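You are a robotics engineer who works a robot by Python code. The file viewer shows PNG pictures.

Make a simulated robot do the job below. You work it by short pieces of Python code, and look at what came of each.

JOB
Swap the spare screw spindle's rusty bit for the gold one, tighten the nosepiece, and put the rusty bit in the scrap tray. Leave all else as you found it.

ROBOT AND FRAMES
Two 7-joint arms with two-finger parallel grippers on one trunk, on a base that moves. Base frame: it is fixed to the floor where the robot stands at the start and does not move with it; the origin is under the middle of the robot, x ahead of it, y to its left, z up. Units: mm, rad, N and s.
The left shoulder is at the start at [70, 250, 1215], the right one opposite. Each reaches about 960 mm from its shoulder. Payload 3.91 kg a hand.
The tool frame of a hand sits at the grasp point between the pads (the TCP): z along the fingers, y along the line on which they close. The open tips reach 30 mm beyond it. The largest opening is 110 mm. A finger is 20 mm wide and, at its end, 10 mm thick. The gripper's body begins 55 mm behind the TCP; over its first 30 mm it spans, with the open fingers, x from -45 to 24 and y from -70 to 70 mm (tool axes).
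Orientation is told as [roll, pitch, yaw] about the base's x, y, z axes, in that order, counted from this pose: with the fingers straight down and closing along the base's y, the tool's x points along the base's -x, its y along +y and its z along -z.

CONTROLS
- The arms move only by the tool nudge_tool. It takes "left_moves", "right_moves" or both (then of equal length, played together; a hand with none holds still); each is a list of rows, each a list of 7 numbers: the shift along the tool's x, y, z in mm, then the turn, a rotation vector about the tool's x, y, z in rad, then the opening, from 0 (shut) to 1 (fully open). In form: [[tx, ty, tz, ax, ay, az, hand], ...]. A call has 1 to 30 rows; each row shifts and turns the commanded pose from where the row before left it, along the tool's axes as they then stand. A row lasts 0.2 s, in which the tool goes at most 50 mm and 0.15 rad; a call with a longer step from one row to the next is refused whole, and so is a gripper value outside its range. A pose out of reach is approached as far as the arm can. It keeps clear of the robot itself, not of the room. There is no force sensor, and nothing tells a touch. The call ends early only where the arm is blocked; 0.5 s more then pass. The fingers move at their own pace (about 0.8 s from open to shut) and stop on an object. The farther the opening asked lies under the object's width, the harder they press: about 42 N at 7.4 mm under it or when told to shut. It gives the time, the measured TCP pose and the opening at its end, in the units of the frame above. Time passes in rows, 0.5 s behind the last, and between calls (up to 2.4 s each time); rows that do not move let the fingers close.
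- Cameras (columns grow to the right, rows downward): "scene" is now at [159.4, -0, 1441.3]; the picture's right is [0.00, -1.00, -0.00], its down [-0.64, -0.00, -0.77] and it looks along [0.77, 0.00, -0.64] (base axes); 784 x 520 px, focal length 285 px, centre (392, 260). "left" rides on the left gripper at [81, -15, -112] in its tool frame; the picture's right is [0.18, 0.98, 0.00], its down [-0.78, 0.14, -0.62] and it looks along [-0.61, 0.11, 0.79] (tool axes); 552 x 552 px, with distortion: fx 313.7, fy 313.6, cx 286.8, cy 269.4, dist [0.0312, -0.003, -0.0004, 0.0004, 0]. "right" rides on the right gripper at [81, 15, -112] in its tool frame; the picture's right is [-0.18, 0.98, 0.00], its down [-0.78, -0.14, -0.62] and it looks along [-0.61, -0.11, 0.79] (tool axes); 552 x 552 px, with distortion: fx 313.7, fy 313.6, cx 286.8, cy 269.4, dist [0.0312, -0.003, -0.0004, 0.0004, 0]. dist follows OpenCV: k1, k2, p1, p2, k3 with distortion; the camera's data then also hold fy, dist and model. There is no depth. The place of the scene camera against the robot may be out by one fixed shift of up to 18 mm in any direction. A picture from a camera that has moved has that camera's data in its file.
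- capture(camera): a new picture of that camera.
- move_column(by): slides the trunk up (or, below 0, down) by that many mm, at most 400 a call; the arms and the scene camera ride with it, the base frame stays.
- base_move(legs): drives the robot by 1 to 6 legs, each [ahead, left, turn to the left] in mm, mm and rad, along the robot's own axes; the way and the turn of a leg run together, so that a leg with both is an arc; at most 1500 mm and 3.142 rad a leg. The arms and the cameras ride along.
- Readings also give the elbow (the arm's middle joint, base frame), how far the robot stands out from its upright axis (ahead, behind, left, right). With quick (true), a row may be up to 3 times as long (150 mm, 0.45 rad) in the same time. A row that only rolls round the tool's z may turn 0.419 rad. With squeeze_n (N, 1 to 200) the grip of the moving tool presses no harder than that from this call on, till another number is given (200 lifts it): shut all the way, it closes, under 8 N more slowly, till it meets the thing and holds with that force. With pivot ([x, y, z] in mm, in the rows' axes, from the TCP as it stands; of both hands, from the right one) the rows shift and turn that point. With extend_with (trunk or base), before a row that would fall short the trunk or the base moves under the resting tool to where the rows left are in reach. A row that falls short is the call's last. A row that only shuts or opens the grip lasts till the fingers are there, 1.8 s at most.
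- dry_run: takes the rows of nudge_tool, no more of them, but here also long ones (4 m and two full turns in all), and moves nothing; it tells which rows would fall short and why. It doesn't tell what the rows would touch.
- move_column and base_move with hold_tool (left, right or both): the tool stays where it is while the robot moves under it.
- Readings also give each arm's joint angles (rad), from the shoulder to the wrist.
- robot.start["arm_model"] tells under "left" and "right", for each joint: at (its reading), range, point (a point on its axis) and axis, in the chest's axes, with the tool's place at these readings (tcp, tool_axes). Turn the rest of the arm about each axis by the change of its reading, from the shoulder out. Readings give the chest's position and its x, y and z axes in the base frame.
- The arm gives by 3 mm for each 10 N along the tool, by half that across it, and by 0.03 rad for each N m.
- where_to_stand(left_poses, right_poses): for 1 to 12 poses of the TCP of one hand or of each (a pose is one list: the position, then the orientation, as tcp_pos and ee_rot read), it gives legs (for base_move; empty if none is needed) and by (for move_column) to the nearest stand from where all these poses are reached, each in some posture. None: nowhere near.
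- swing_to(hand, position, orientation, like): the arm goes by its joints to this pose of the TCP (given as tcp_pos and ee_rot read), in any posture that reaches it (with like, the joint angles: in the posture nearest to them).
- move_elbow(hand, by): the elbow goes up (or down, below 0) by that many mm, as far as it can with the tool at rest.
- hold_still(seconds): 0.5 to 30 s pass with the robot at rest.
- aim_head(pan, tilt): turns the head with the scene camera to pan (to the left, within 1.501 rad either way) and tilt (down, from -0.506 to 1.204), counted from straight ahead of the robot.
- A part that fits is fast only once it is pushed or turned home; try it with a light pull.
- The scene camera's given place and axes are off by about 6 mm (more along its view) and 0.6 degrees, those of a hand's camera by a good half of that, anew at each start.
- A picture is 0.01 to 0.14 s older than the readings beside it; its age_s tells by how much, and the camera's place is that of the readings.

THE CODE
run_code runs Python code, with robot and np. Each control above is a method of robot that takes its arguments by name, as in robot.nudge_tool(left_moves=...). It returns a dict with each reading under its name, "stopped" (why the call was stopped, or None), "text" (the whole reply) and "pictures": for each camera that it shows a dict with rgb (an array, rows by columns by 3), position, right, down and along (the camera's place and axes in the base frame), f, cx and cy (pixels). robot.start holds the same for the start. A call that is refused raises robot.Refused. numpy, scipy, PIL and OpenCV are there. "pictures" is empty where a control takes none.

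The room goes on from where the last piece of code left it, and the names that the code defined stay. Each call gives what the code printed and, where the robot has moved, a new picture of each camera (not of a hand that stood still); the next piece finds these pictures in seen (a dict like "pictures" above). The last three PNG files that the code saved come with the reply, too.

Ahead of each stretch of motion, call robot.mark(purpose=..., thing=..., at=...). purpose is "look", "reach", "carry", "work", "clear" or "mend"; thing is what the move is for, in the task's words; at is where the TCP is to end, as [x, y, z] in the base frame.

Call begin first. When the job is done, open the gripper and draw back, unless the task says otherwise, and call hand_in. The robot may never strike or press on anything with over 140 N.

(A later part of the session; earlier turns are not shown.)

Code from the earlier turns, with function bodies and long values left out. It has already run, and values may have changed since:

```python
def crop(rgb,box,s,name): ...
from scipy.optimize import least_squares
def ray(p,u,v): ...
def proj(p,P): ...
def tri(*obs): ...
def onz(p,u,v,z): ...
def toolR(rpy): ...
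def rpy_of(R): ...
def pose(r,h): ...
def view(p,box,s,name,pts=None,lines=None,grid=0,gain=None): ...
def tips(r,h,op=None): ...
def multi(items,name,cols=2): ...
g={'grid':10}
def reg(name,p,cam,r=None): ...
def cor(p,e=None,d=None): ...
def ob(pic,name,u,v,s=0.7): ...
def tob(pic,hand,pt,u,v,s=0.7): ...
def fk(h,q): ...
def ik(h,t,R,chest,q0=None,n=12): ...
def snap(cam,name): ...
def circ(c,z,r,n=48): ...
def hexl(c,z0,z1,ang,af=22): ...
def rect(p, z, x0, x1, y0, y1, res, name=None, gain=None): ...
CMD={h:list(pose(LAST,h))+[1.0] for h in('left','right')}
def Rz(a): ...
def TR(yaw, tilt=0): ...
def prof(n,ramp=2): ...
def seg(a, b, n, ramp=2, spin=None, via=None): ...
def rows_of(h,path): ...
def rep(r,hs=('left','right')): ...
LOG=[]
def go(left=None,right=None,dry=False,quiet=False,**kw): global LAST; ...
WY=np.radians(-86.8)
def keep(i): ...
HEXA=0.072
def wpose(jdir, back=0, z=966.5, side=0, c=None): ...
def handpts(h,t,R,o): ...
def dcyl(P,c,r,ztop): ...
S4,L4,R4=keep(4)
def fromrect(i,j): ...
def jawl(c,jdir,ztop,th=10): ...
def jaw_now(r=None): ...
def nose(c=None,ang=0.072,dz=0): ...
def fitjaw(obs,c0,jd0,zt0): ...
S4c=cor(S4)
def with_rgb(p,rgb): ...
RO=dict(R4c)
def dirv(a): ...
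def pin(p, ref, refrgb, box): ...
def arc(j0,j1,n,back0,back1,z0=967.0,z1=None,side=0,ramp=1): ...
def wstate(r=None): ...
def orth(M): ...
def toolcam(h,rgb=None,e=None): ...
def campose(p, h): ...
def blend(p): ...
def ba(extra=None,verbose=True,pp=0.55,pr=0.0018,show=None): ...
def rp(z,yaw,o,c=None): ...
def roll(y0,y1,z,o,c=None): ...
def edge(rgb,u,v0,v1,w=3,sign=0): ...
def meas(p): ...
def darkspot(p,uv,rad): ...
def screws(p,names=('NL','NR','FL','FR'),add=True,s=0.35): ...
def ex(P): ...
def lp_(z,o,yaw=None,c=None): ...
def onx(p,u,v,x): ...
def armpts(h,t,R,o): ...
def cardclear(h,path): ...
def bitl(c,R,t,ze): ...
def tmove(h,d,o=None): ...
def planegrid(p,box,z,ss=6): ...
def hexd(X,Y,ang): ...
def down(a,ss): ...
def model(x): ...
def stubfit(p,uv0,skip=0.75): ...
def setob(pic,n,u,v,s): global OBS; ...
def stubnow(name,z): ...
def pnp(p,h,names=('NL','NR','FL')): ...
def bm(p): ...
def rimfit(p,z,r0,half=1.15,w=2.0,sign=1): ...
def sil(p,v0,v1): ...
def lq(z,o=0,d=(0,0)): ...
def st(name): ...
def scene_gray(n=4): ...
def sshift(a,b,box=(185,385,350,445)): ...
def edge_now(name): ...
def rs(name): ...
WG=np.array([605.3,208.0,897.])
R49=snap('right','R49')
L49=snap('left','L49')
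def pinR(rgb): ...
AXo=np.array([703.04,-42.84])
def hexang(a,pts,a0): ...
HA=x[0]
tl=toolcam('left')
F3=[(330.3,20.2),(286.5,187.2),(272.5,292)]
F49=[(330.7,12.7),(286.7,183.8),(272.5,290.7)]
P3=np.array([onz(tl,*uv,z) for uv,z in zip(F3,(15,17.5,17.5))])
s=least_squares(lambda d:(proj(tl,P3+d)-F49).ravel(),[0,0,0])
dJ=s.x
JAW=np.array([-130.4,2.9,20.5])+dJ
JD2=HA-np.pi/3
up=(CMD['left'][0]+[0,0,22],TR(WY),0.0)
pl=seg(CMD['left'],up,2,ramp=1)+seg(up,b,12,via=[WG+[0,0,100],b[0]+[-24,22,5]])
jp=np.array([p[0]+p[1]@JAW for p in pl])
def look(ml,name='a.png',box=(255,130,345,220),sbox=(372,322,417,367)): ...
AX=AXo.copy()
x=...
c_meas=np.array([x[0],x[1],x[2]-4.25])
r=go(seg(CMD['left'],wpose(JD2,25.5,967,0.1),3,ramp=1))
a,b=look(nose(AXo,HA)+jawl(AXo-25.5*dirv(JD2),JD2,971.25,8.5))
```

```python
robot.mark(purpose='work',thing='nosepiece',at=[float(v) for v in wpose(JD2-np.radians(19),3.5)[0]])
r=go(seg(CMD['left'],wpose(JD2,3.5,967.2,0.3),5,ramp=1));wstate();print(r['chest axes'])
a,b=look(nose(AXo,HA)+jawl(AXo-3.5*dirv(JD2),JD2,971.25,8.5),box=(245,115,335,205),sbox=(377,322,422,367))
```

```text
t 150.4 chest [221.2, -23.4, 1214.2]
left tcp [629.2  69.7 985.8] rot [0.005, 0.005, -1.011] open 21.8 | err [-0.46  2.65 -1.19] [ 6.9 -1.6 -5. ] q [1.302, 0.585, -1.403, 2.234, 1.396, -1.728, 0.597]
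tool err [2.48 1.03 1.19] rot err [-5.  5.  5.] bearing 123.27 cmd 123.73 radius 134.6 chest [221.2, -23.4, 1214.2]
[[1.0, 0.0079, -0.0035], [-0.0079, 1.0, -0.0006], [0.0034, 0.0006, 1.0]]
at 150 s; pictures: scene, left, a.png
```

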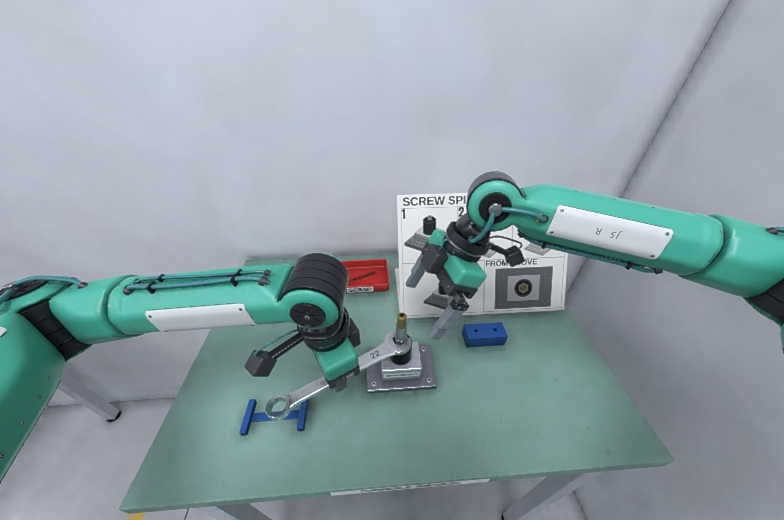

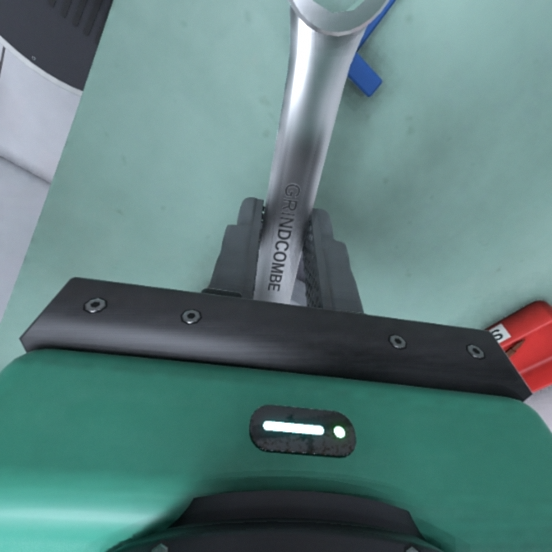

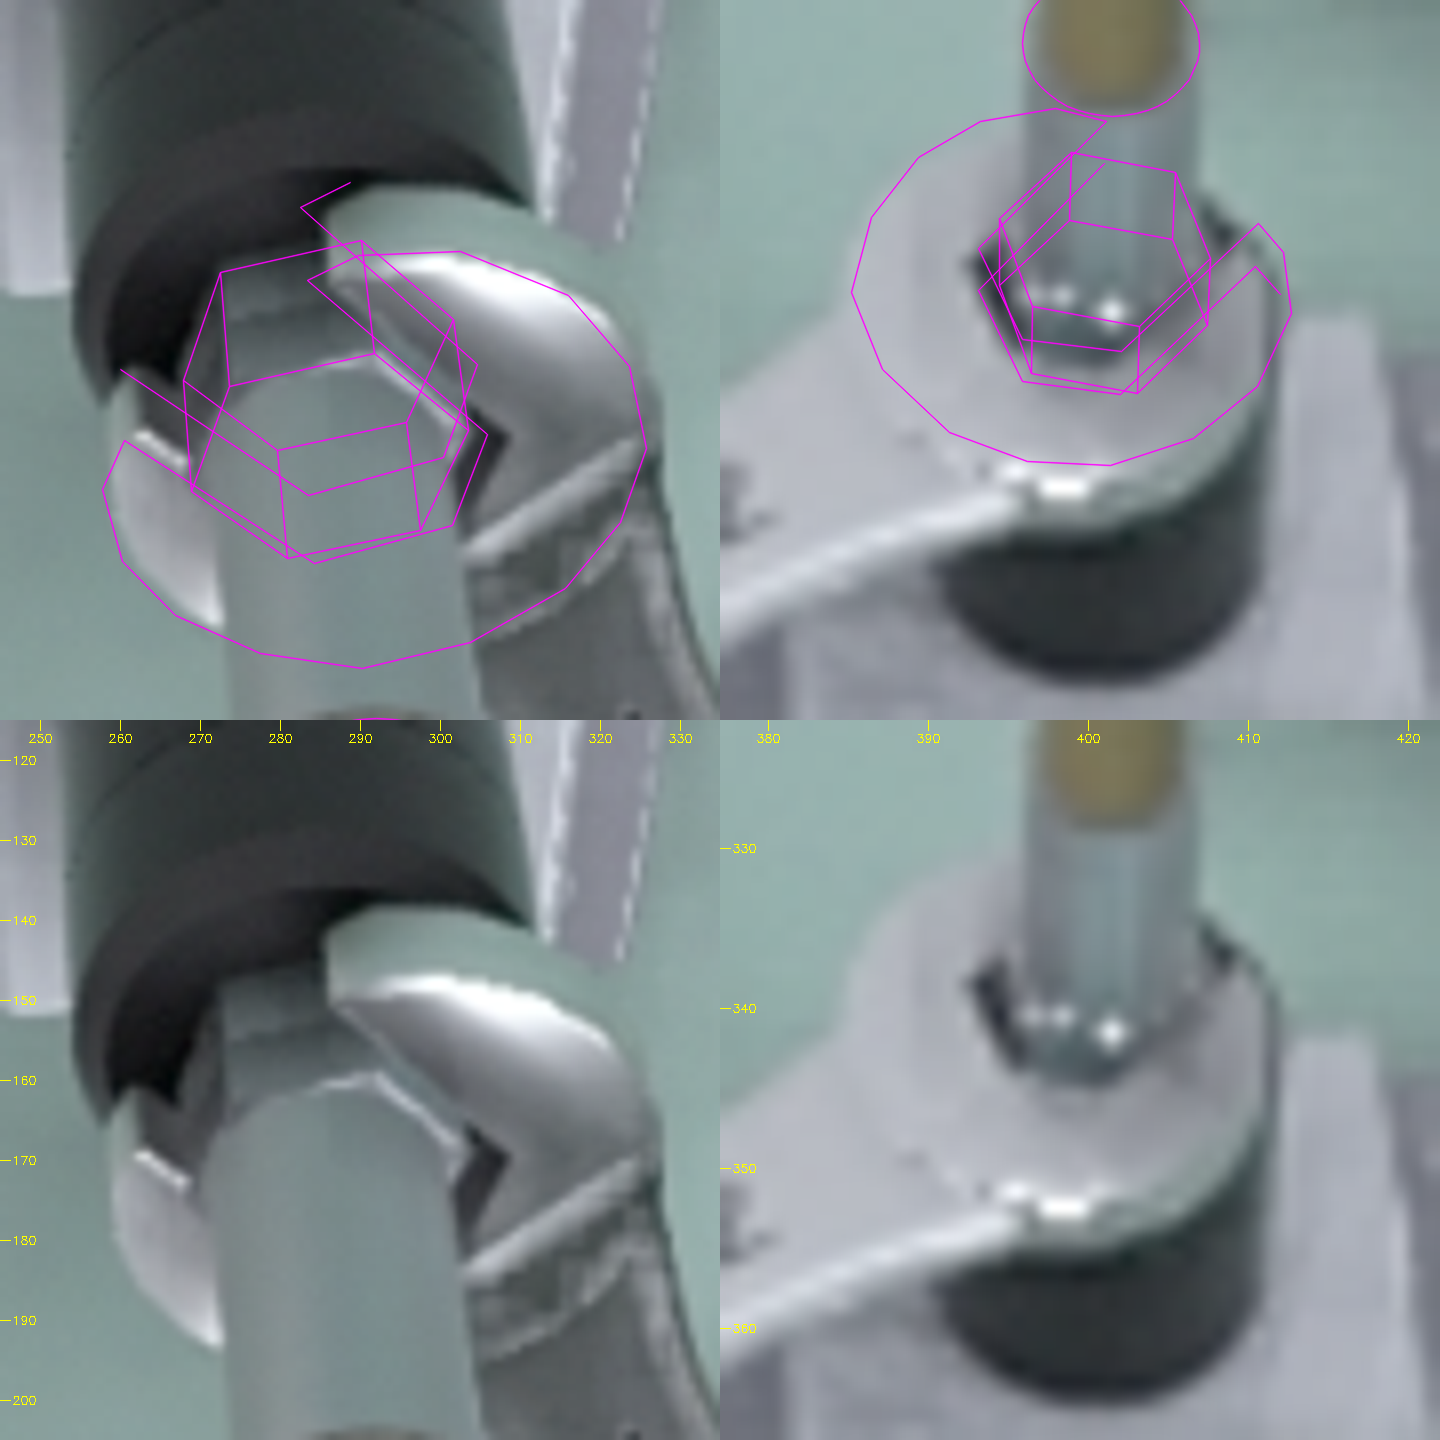

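```python
K1=JD2-np.radians(14)
r=go(arc(JD2,K1,6,3.5,3.8,967.2,967.4,side=0.3));wstate();print(r['chest axes'])
a,b=look(nose(AXo,HEXA),box=(245,115,335,205),sbox=(377,322,422,367))
```

```text
t 151.9 chest [221.3, -24.7, 1213.8]
left tcp [656.1  80.9 988.6] rot [0.005, -0.003, -1.241] open 21.8 | err [-2.16 -0.89  1.41] [-1.2 -5.7  9.3] q [1.318, 0.621, -1.4, 2.171, 1.405, -1.703, 0.274]
tool err [-0.17 -2.33 -1.41] rot err [-5.  -3.  -9.3] bearing 110.77 cmd 109.76 radius 132.3 chest [221.3, -24.7, 1213.8]
[[1.0, 0.0079, -0.0028], [-0.0079, 1.0, 0.0004], [0.0028, -0.0004, 1.0]]
at 152 s; pictures: scene, left, a.png
```

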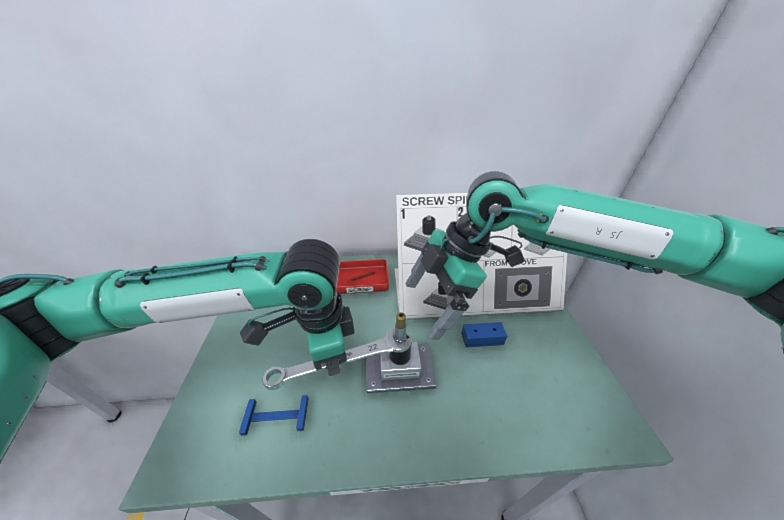

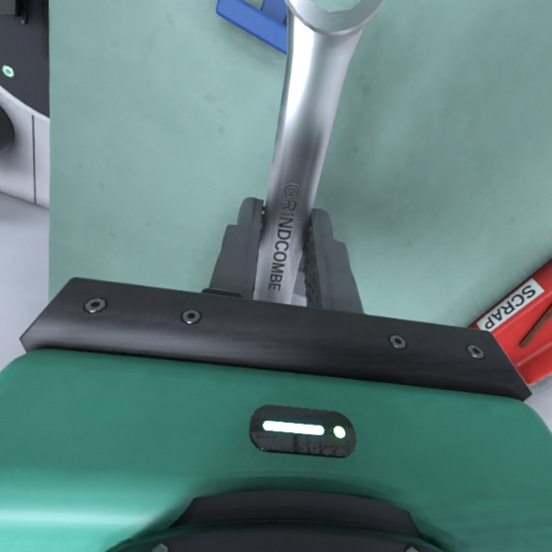

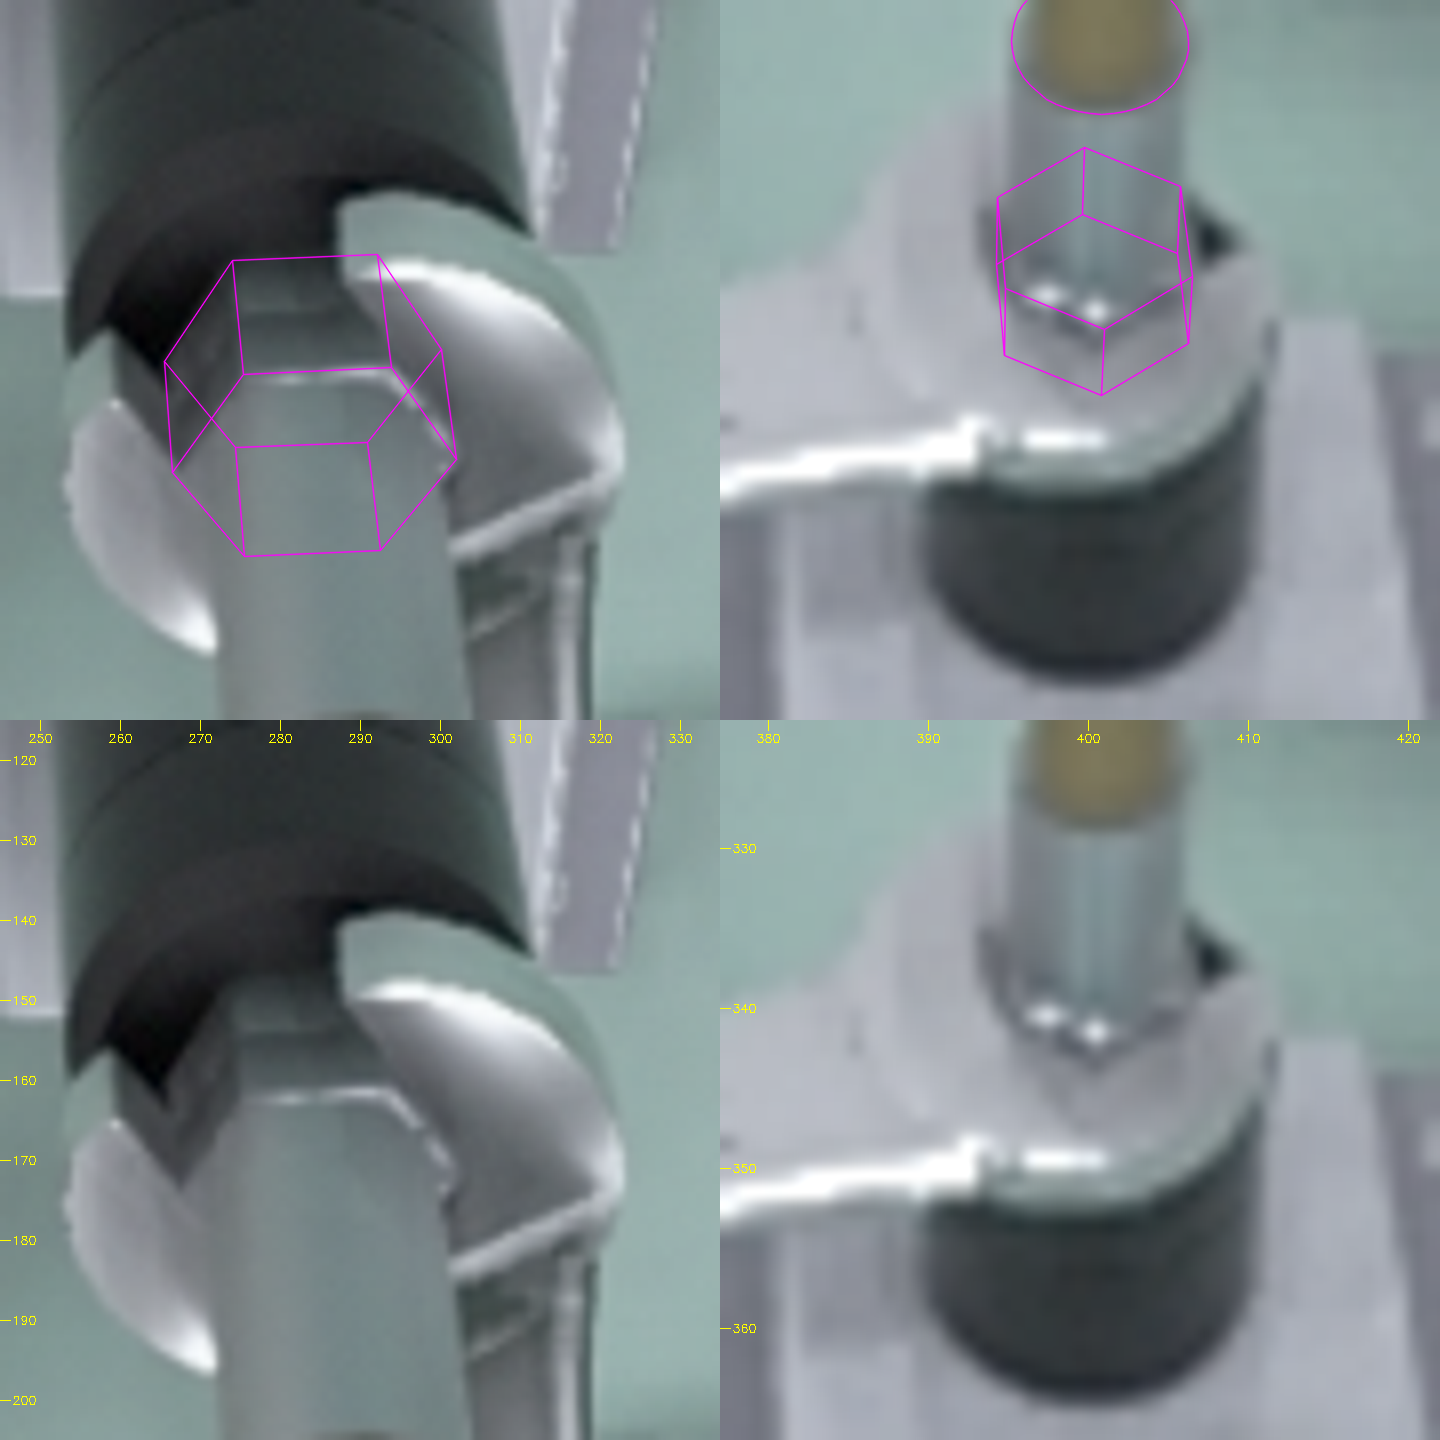

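```python
K2=K1-np.radians(4)
r=go(arc(K1,K2,3,3.8,3.8,967.4,966.2,side=0.3));wstate();print(r['chest axes'])
a,b=look(nose(AXo,HEXA),box=(245,115,335,205),sbox=(377,322,422,367))
```

```text
t 152.7 chest [221.4, -24.4, 1213.8]
left tcp [664.   83.3 987.5] rot [0.005, -0.005, -1.303] open 22.0 | err [-3.06 -1.31  1.51] [-3.6 -6.1 17.2] q [1.319, 0.628, -1.4, 2.154, 1.405, -1.695, 0.187]
tool err [-0.51 -3.29 -1.51] rot err [ -5.   -5.  -17.2] bearing 107.2 cmd 105.76 radius 132.0 chest [221.4, -24.4, 1213.8]
[[1.0, 0.0079, -0.0028], [-0.0079, 1.0, 0.0003], [0.0028, -0.0003, 1.0]]
at 153 s; pictures: scene, left, a.png
```

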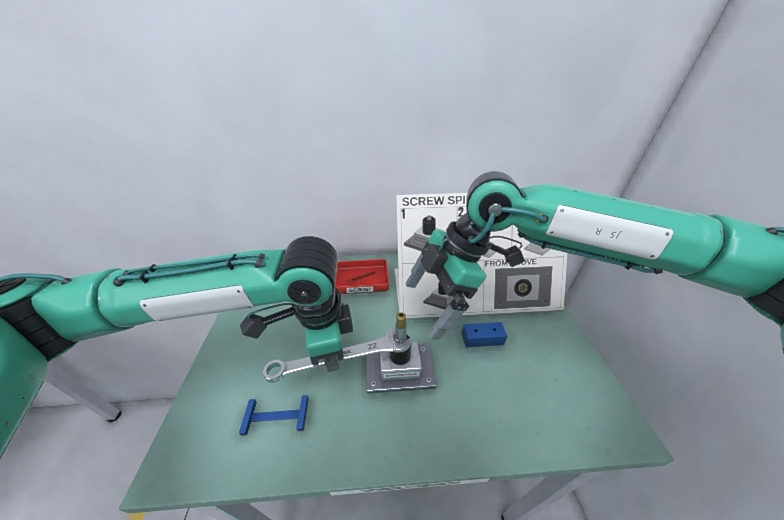

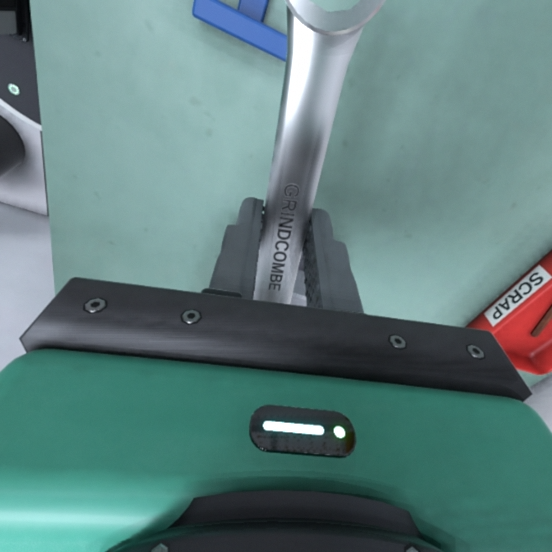

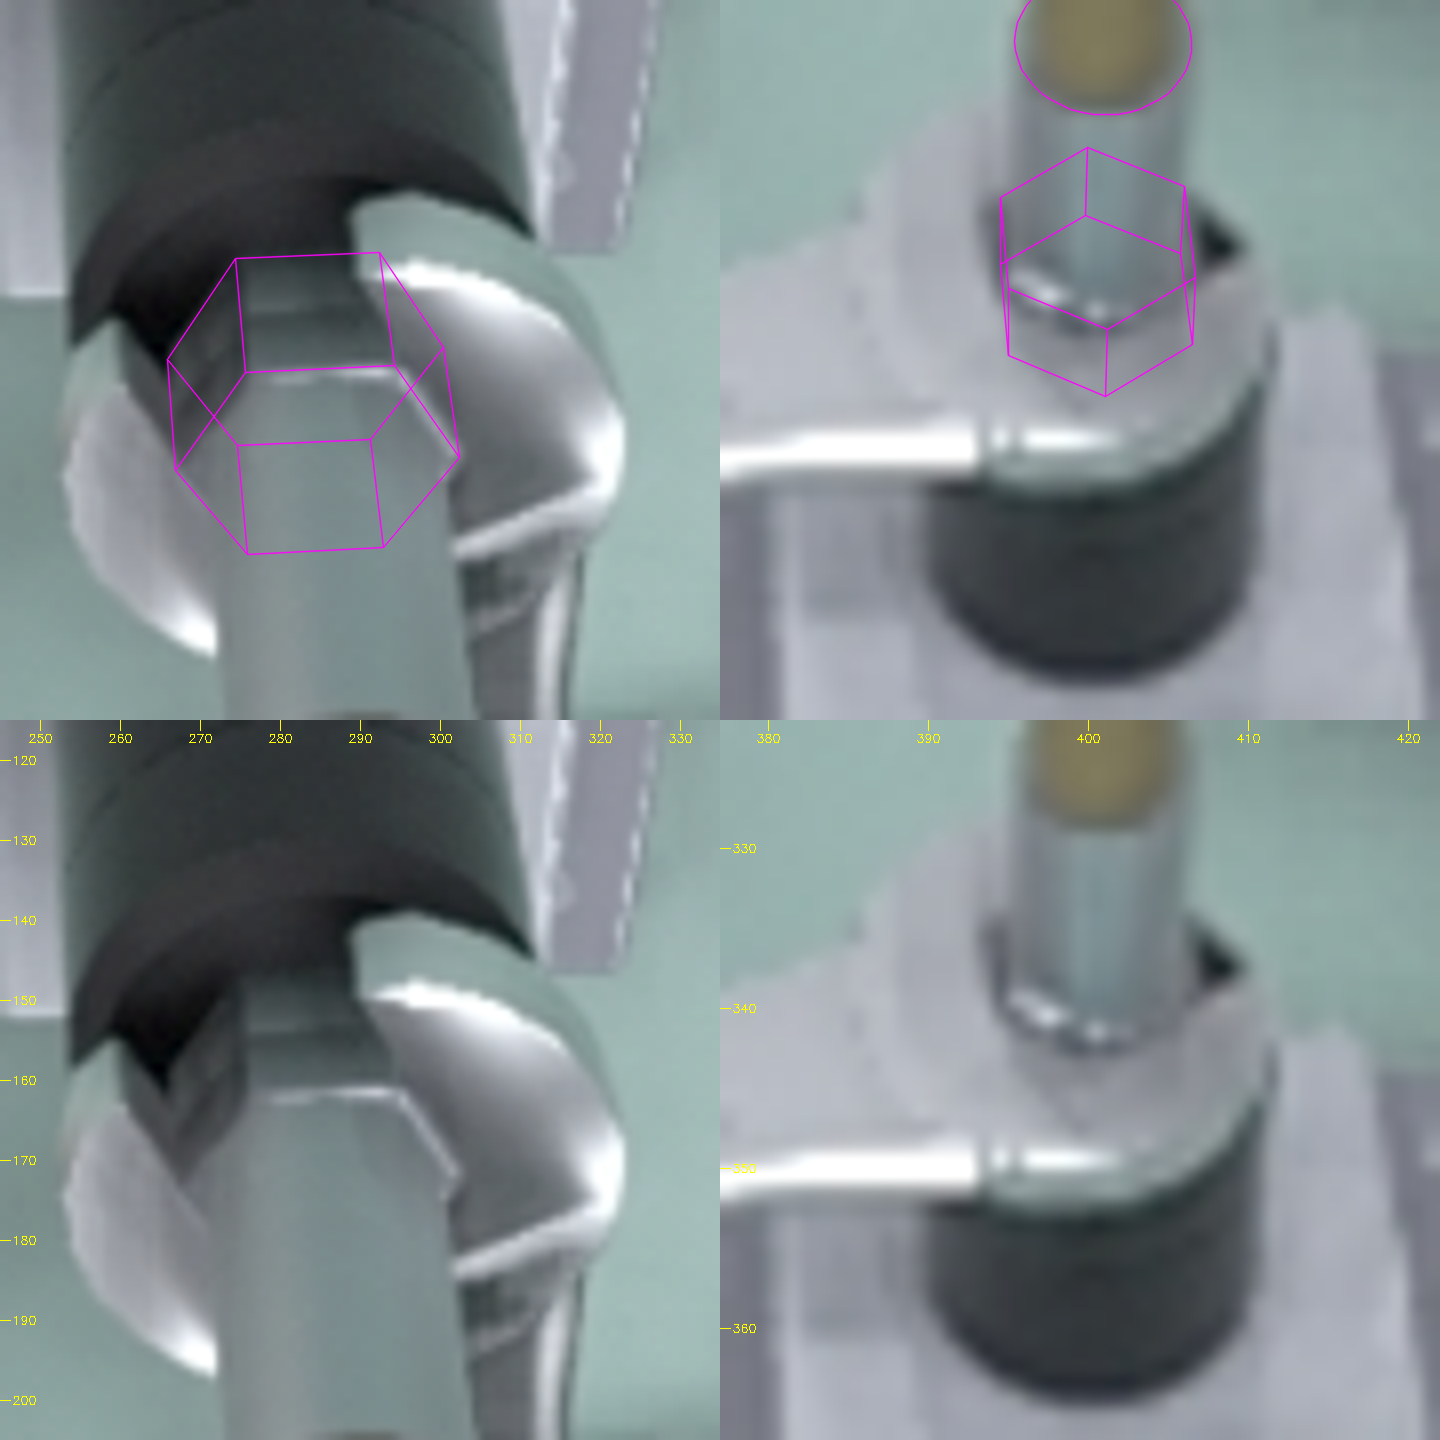

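```python
Kc=K2
for i in range(2):
    Kn=Kc-np.radians(2.2)
    r=go(arc(Kc,Kn,2,3.8,3.8,966.2,966.2,side=0.3),quiet=True);wstate();print(r['chest axes'][2],r['left_opening']);Kc=Kn
    t,R=pose(r,'left');e=CMD['left'][1].T@(t-CMD['left'][0])
    if abs(e[1])>5 or r['chest axes'][2][0]<0.0021: break
a,b=look(nose(AXo,HEXA),box=(245,115,335,205),sbox=(377,322,422,367))
```

```text
tool err [-0.62 -4.71 -1.71] rot err [ -2.1  -7.  -17.5] bearing 105.62 cmd 103.56 radius 132.0 chest [221.2, -24.4, 1213.8]
[0.0027, -0.0002, 1.0] 22.0
tool err [-1.28 -4.84 -1.51] rot err [ -5.  -7. -14.] bearing 103.49 cmd 101.36 radius 131.4 chest [221.1, -24.2, 1213.8]
[0.0026, 0.0, 1.0] 22.0
at 154 s; pictures: scene, left, a.png
```

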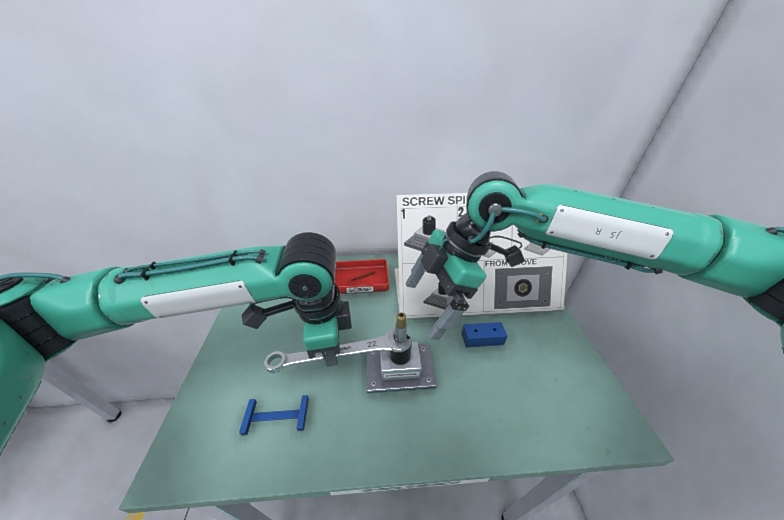

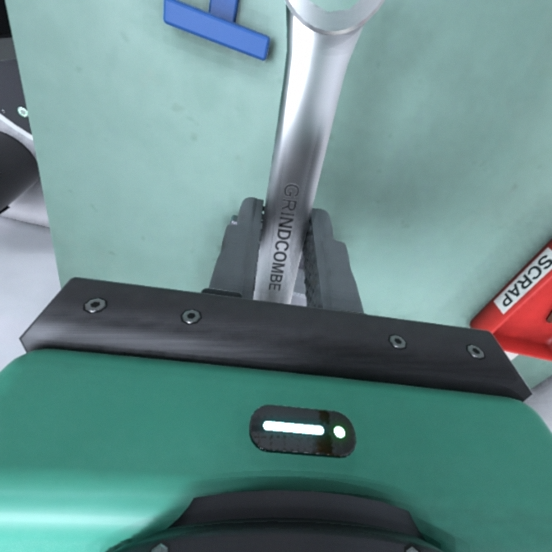

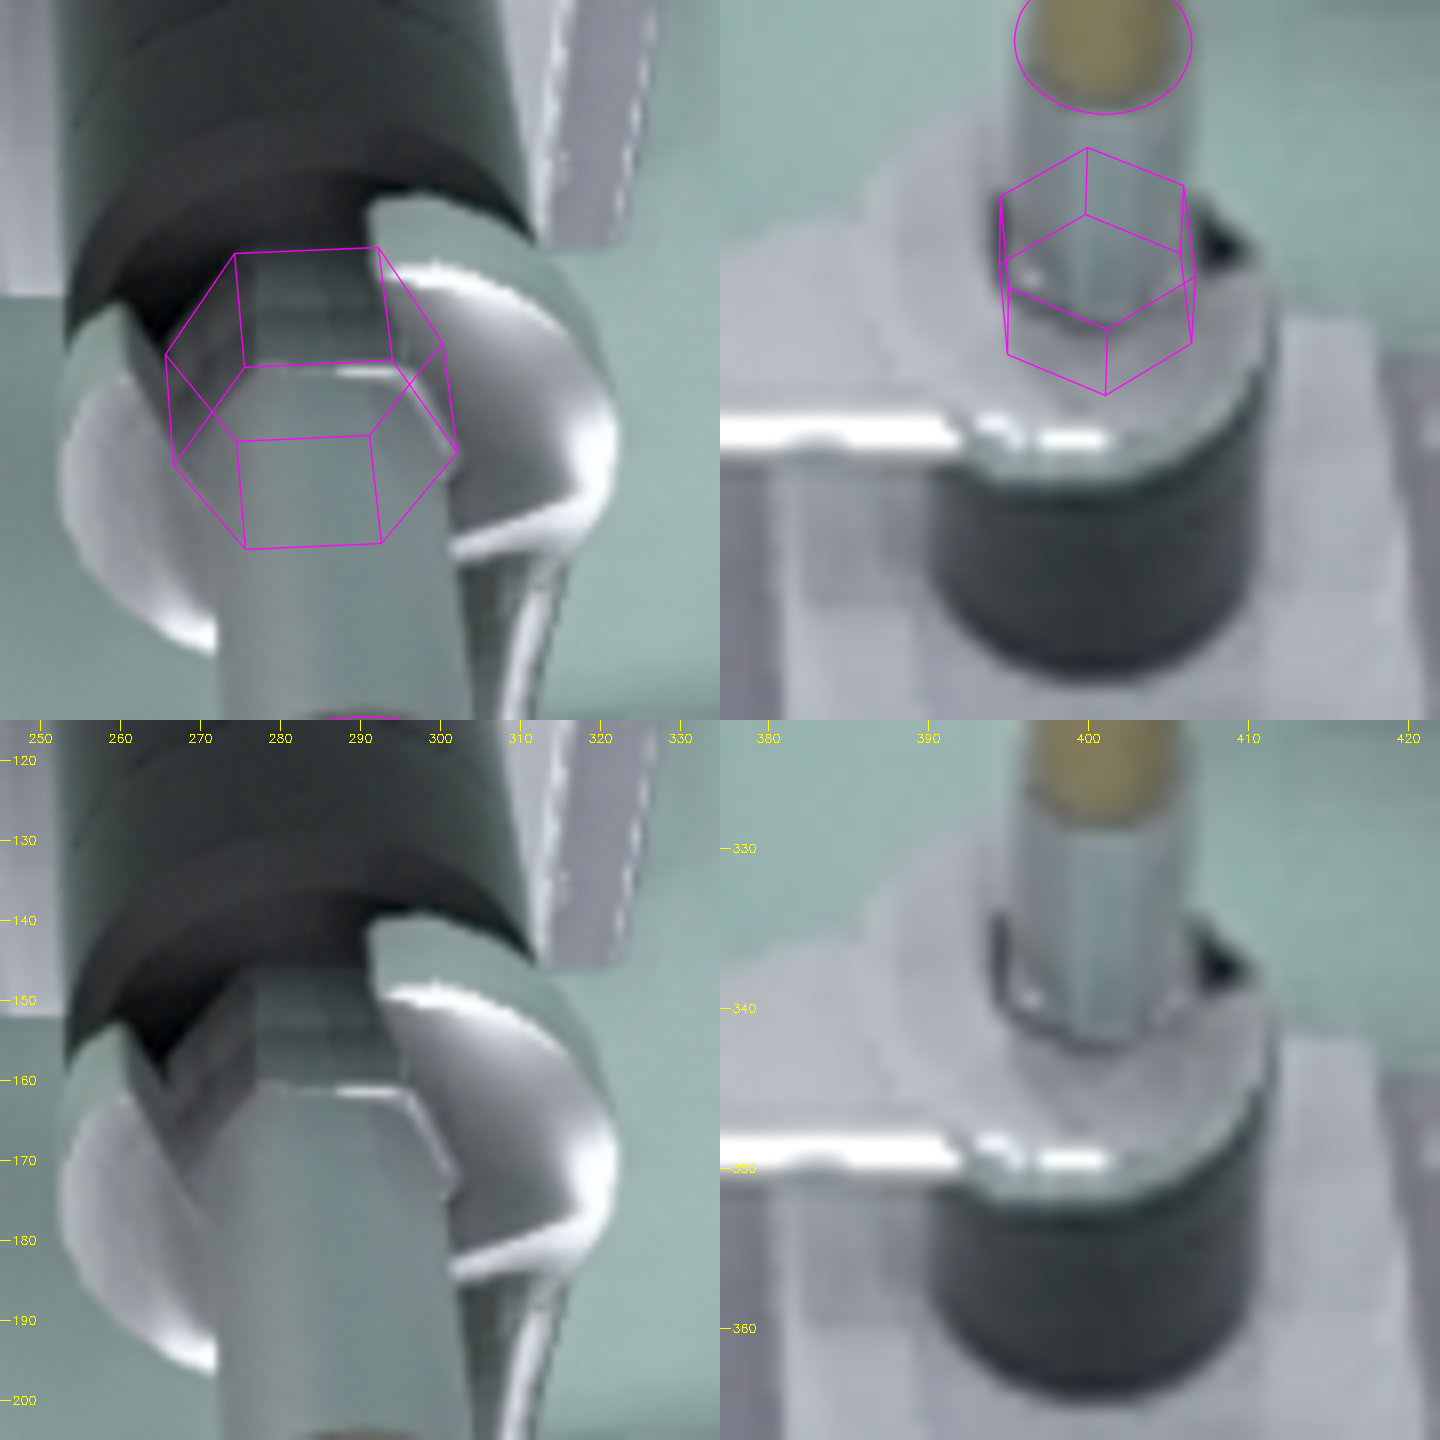

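```python
Kn=Kc-np.radians(3.5)
r=go(arc(Kc,Kn,3,3.8,3.8,966.2,968.0,side=0.3));wstate();print(r['chest axes'][2],r['left_opening']);Kc=Kn
a,b=look(nose(AXo,np.radians(-3)),box=(245,115,335,205),sbox=(377,322,422,367))
```

```text
t 155.0 chest [219.9, -23.7, 1213.9]
left tcp [676.   86.1 986.9] rot [-0.006, 0.001, -1.427] open 21.9 | err [-8.92 -2.25 -0.89] [ 0.2  6.1 31. ] q [1.328, 0.627, -1.401, 2.107, 1.417, -1.691, 0.019]
tool err [-1.23 -9.11  0.89] rot err [  6.    0.9 -31. ] bearing 101.84 cmd 97.86 radius 131.7 chest [219.9, -23.7, 1213.9]
[0.0012, 0.0, 1.0] 21.9
at 155 s; pictures: scene, left, a.png
```

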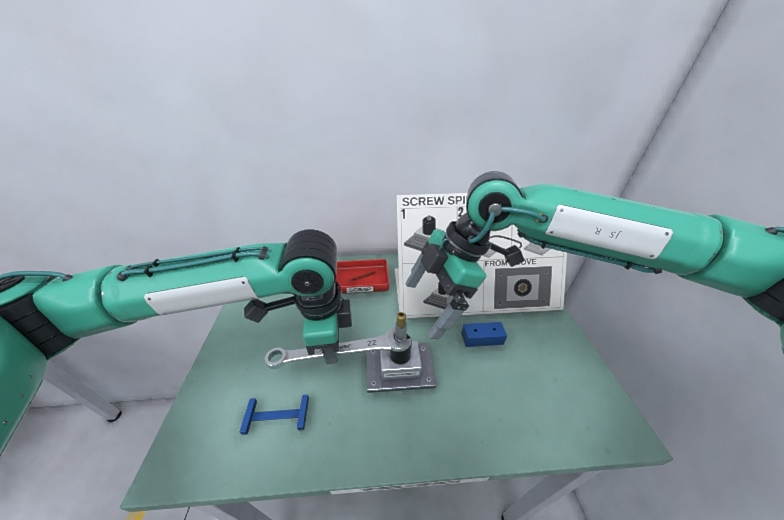

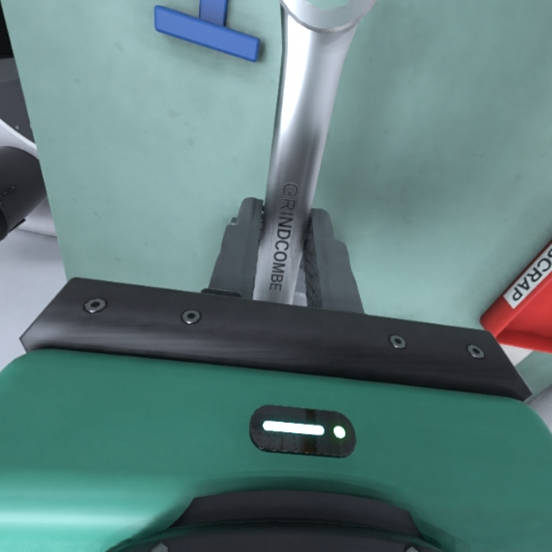

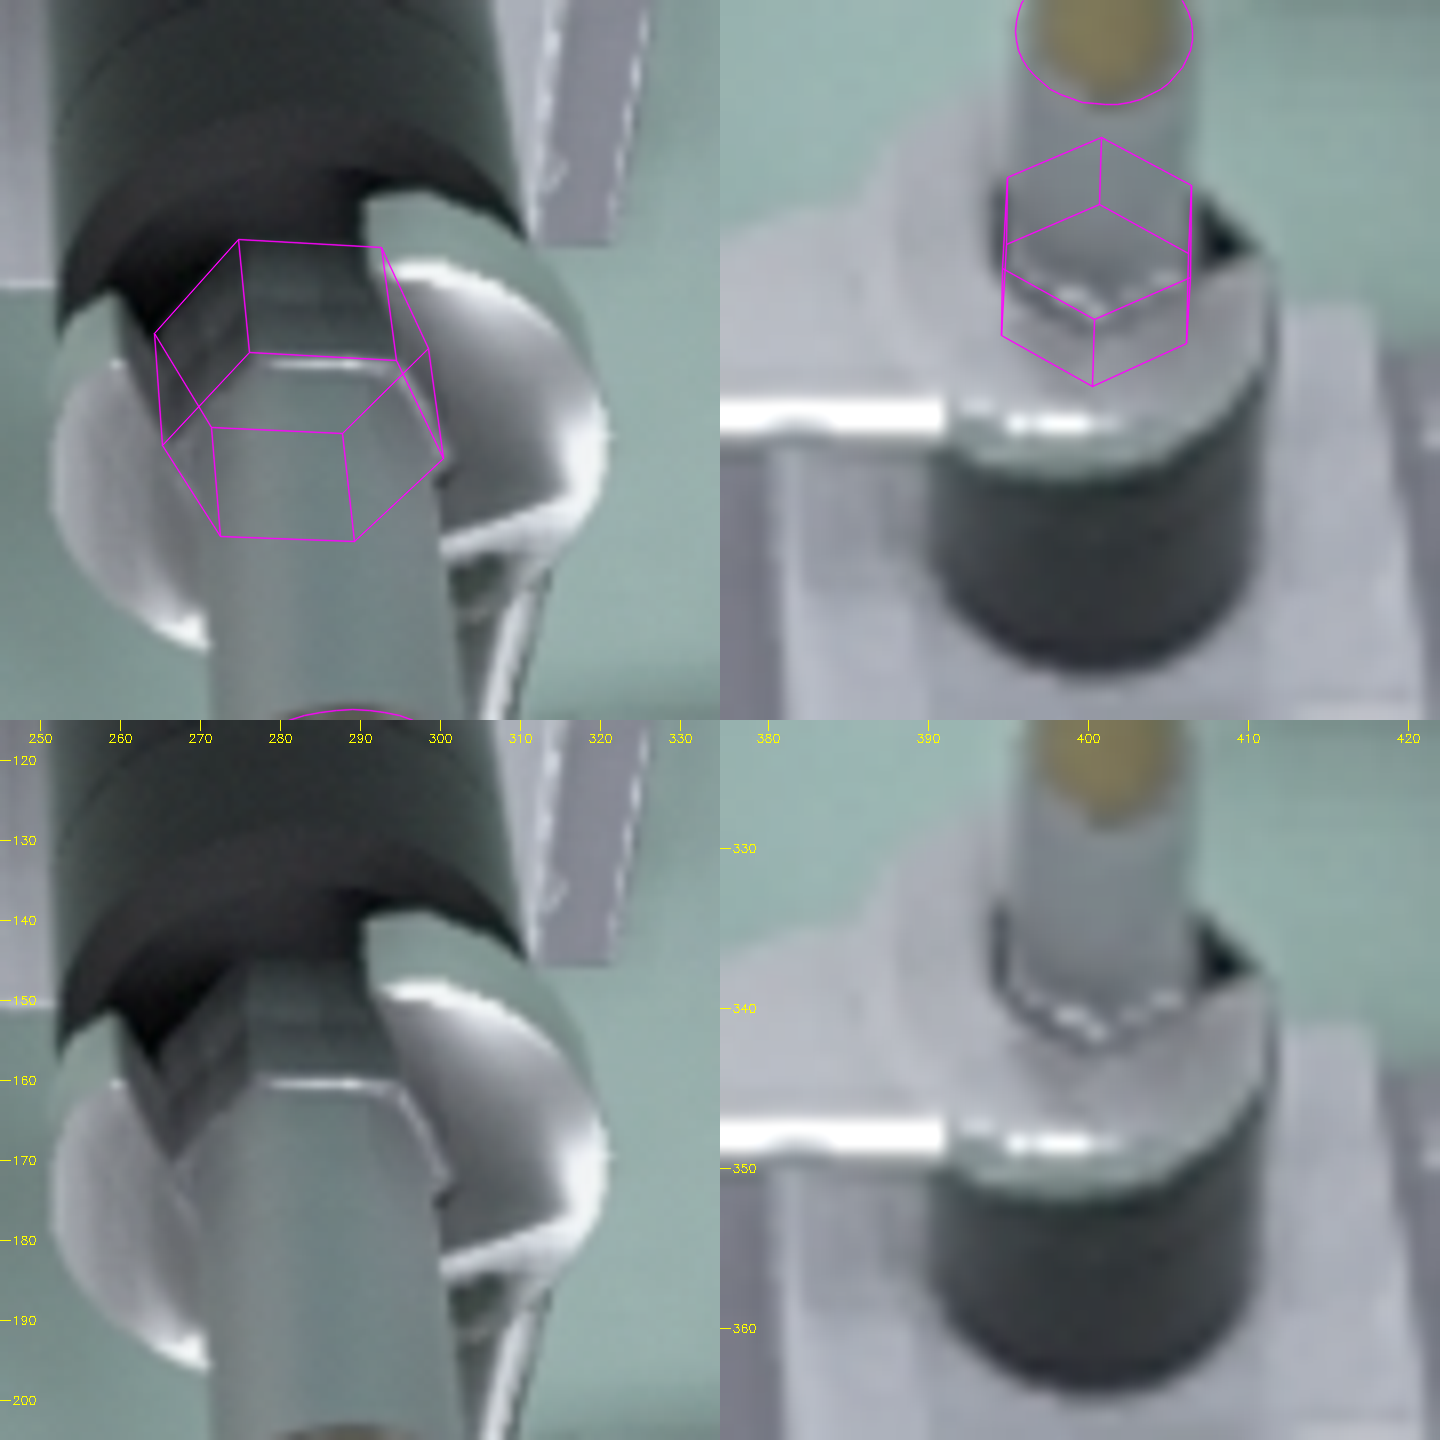

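```python
KN=np.radians(-60.6)
robot.mark(purpose='clear',thing='nosepiece',at=[float(v) for v in wpose(KN,34,968)[0]])
w0=wpose(KN,3.8,968,0.2);w1=wpose(KN,34,969,0.2)
r=go(arc(Kc,KN,3,3.8,3.8,968,968,side=0.2)+seg(w0,w1,5,ramp=1));wstate();print(r['chest axes'][2])
a,b=look(nose(AXo,np.radians(0)),box=(245,115,335,205),sbox=(377,322,422,367))
```

```text
t 157.1 chest [223.2, -25.2, 1213.9]
left tcp [651.  108.8 988.1] rot [0.005, -0.007, -1.318] open 21.7 | err [-1.06 -2.05 -0.69] [-5.5 -6.6  1.5] q [1.309, 0.705, -1.384, 2.222, 1.408, -1.696, 0.161]
tool err [-1.72 -1.54  0.69] rot err [-5.  -7.  -1.5] bearing 108.94 cmd 108.35 radius 160.3 chest [223.2, -25.2, 1213.9]
[0.0043, -0.0006, 1.0]
at 157 s; pictures: scene, left, a.png
```

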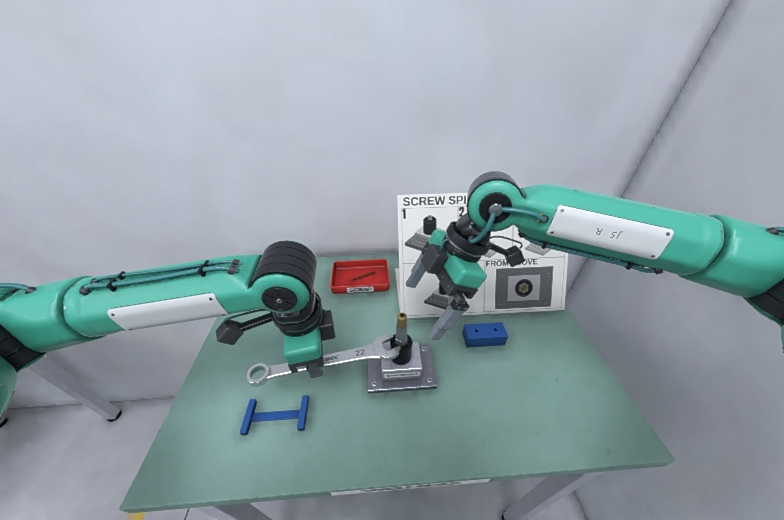

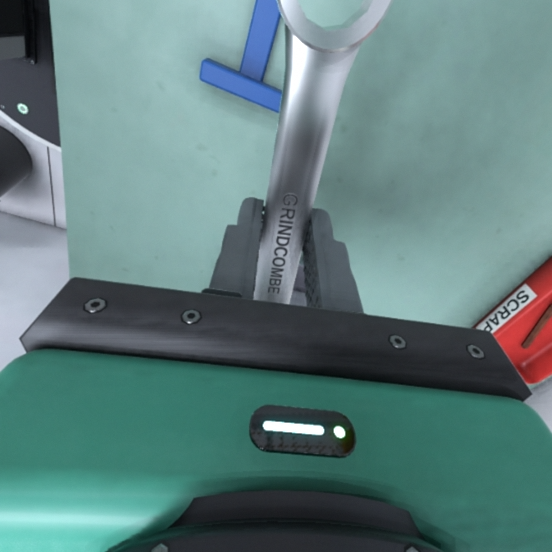

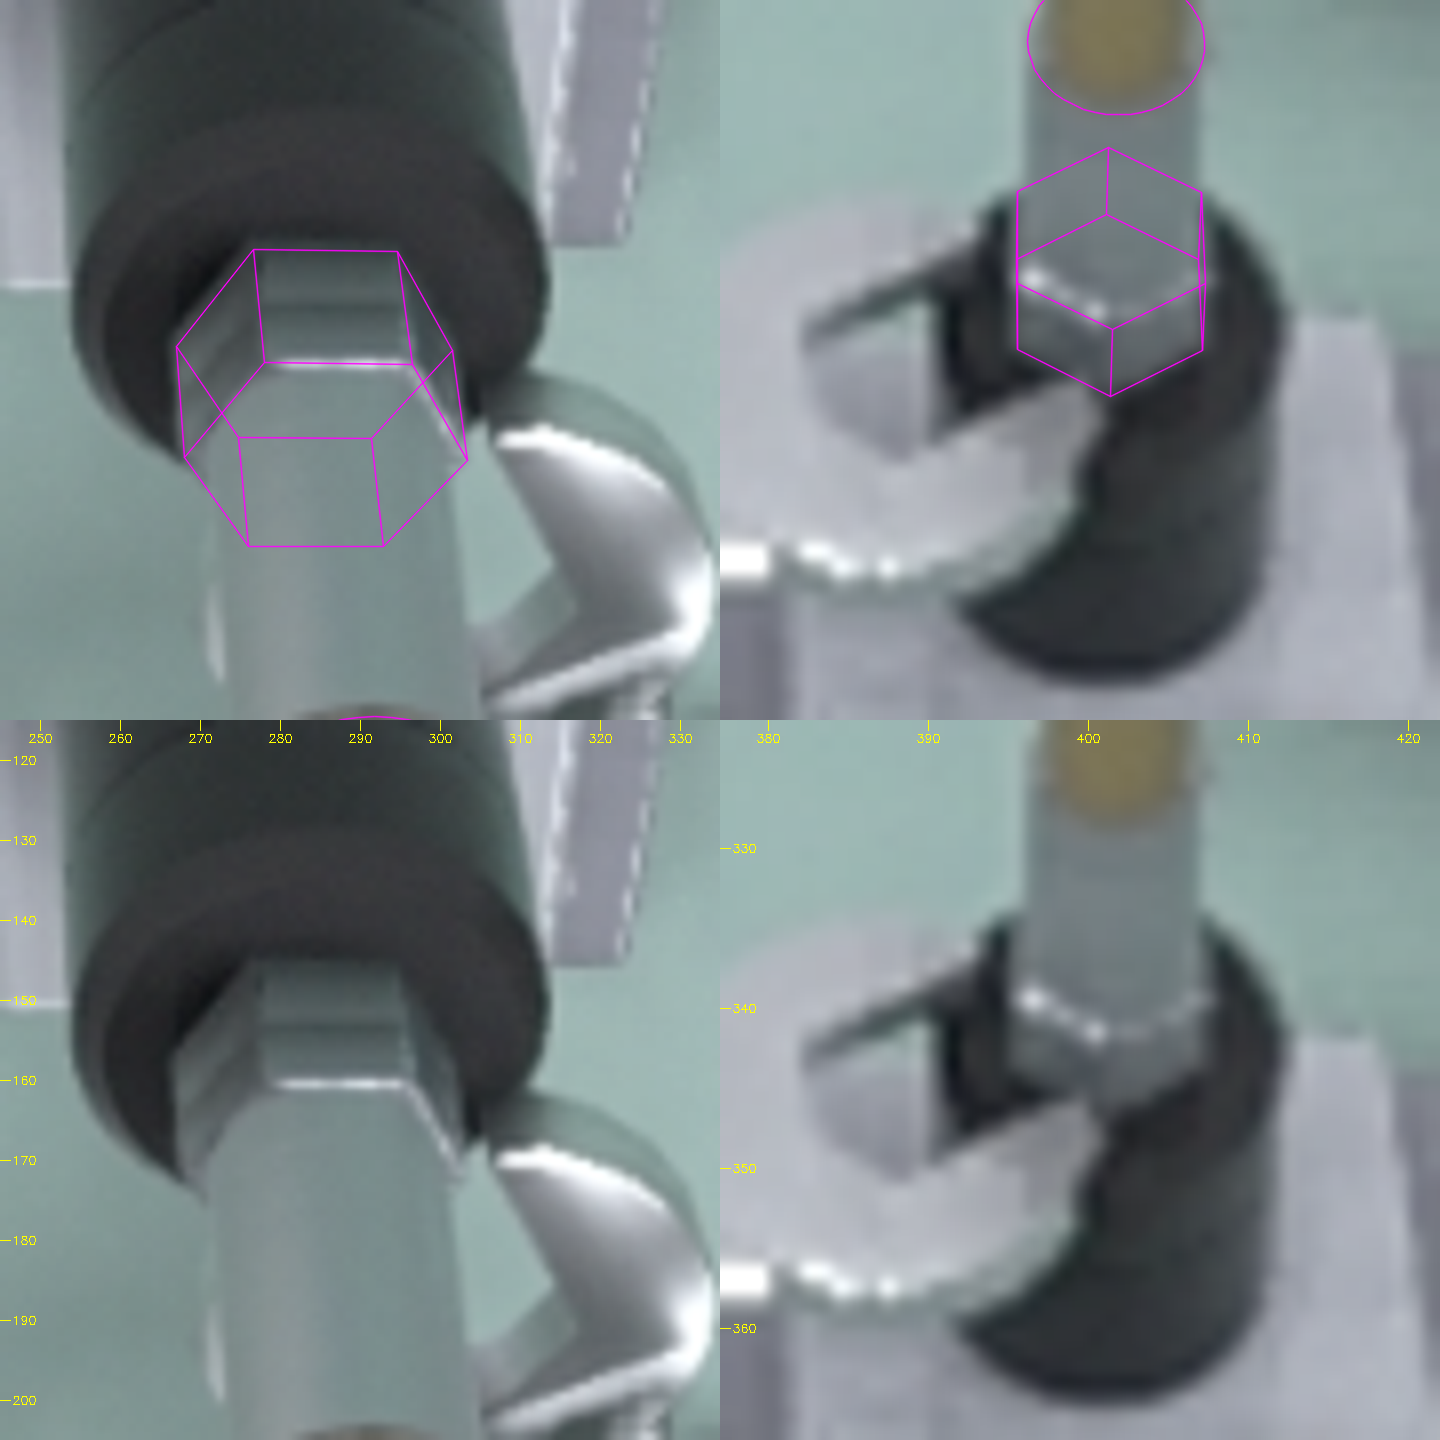

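```python
L50=snap('left','L50')
multi([(L49,(235,0,400,305),4,g),(L50,(235,0,400,305),4,g)],'b.png')
a,b=look([],box=(255,140,345,230),sbox=(372,322,417,367))
view(a,(255,140,375,320),6,'c.png',grid=10,gain=0.7)
```

```text
at 157 s; pictures: b.png, a.png, c.png
```

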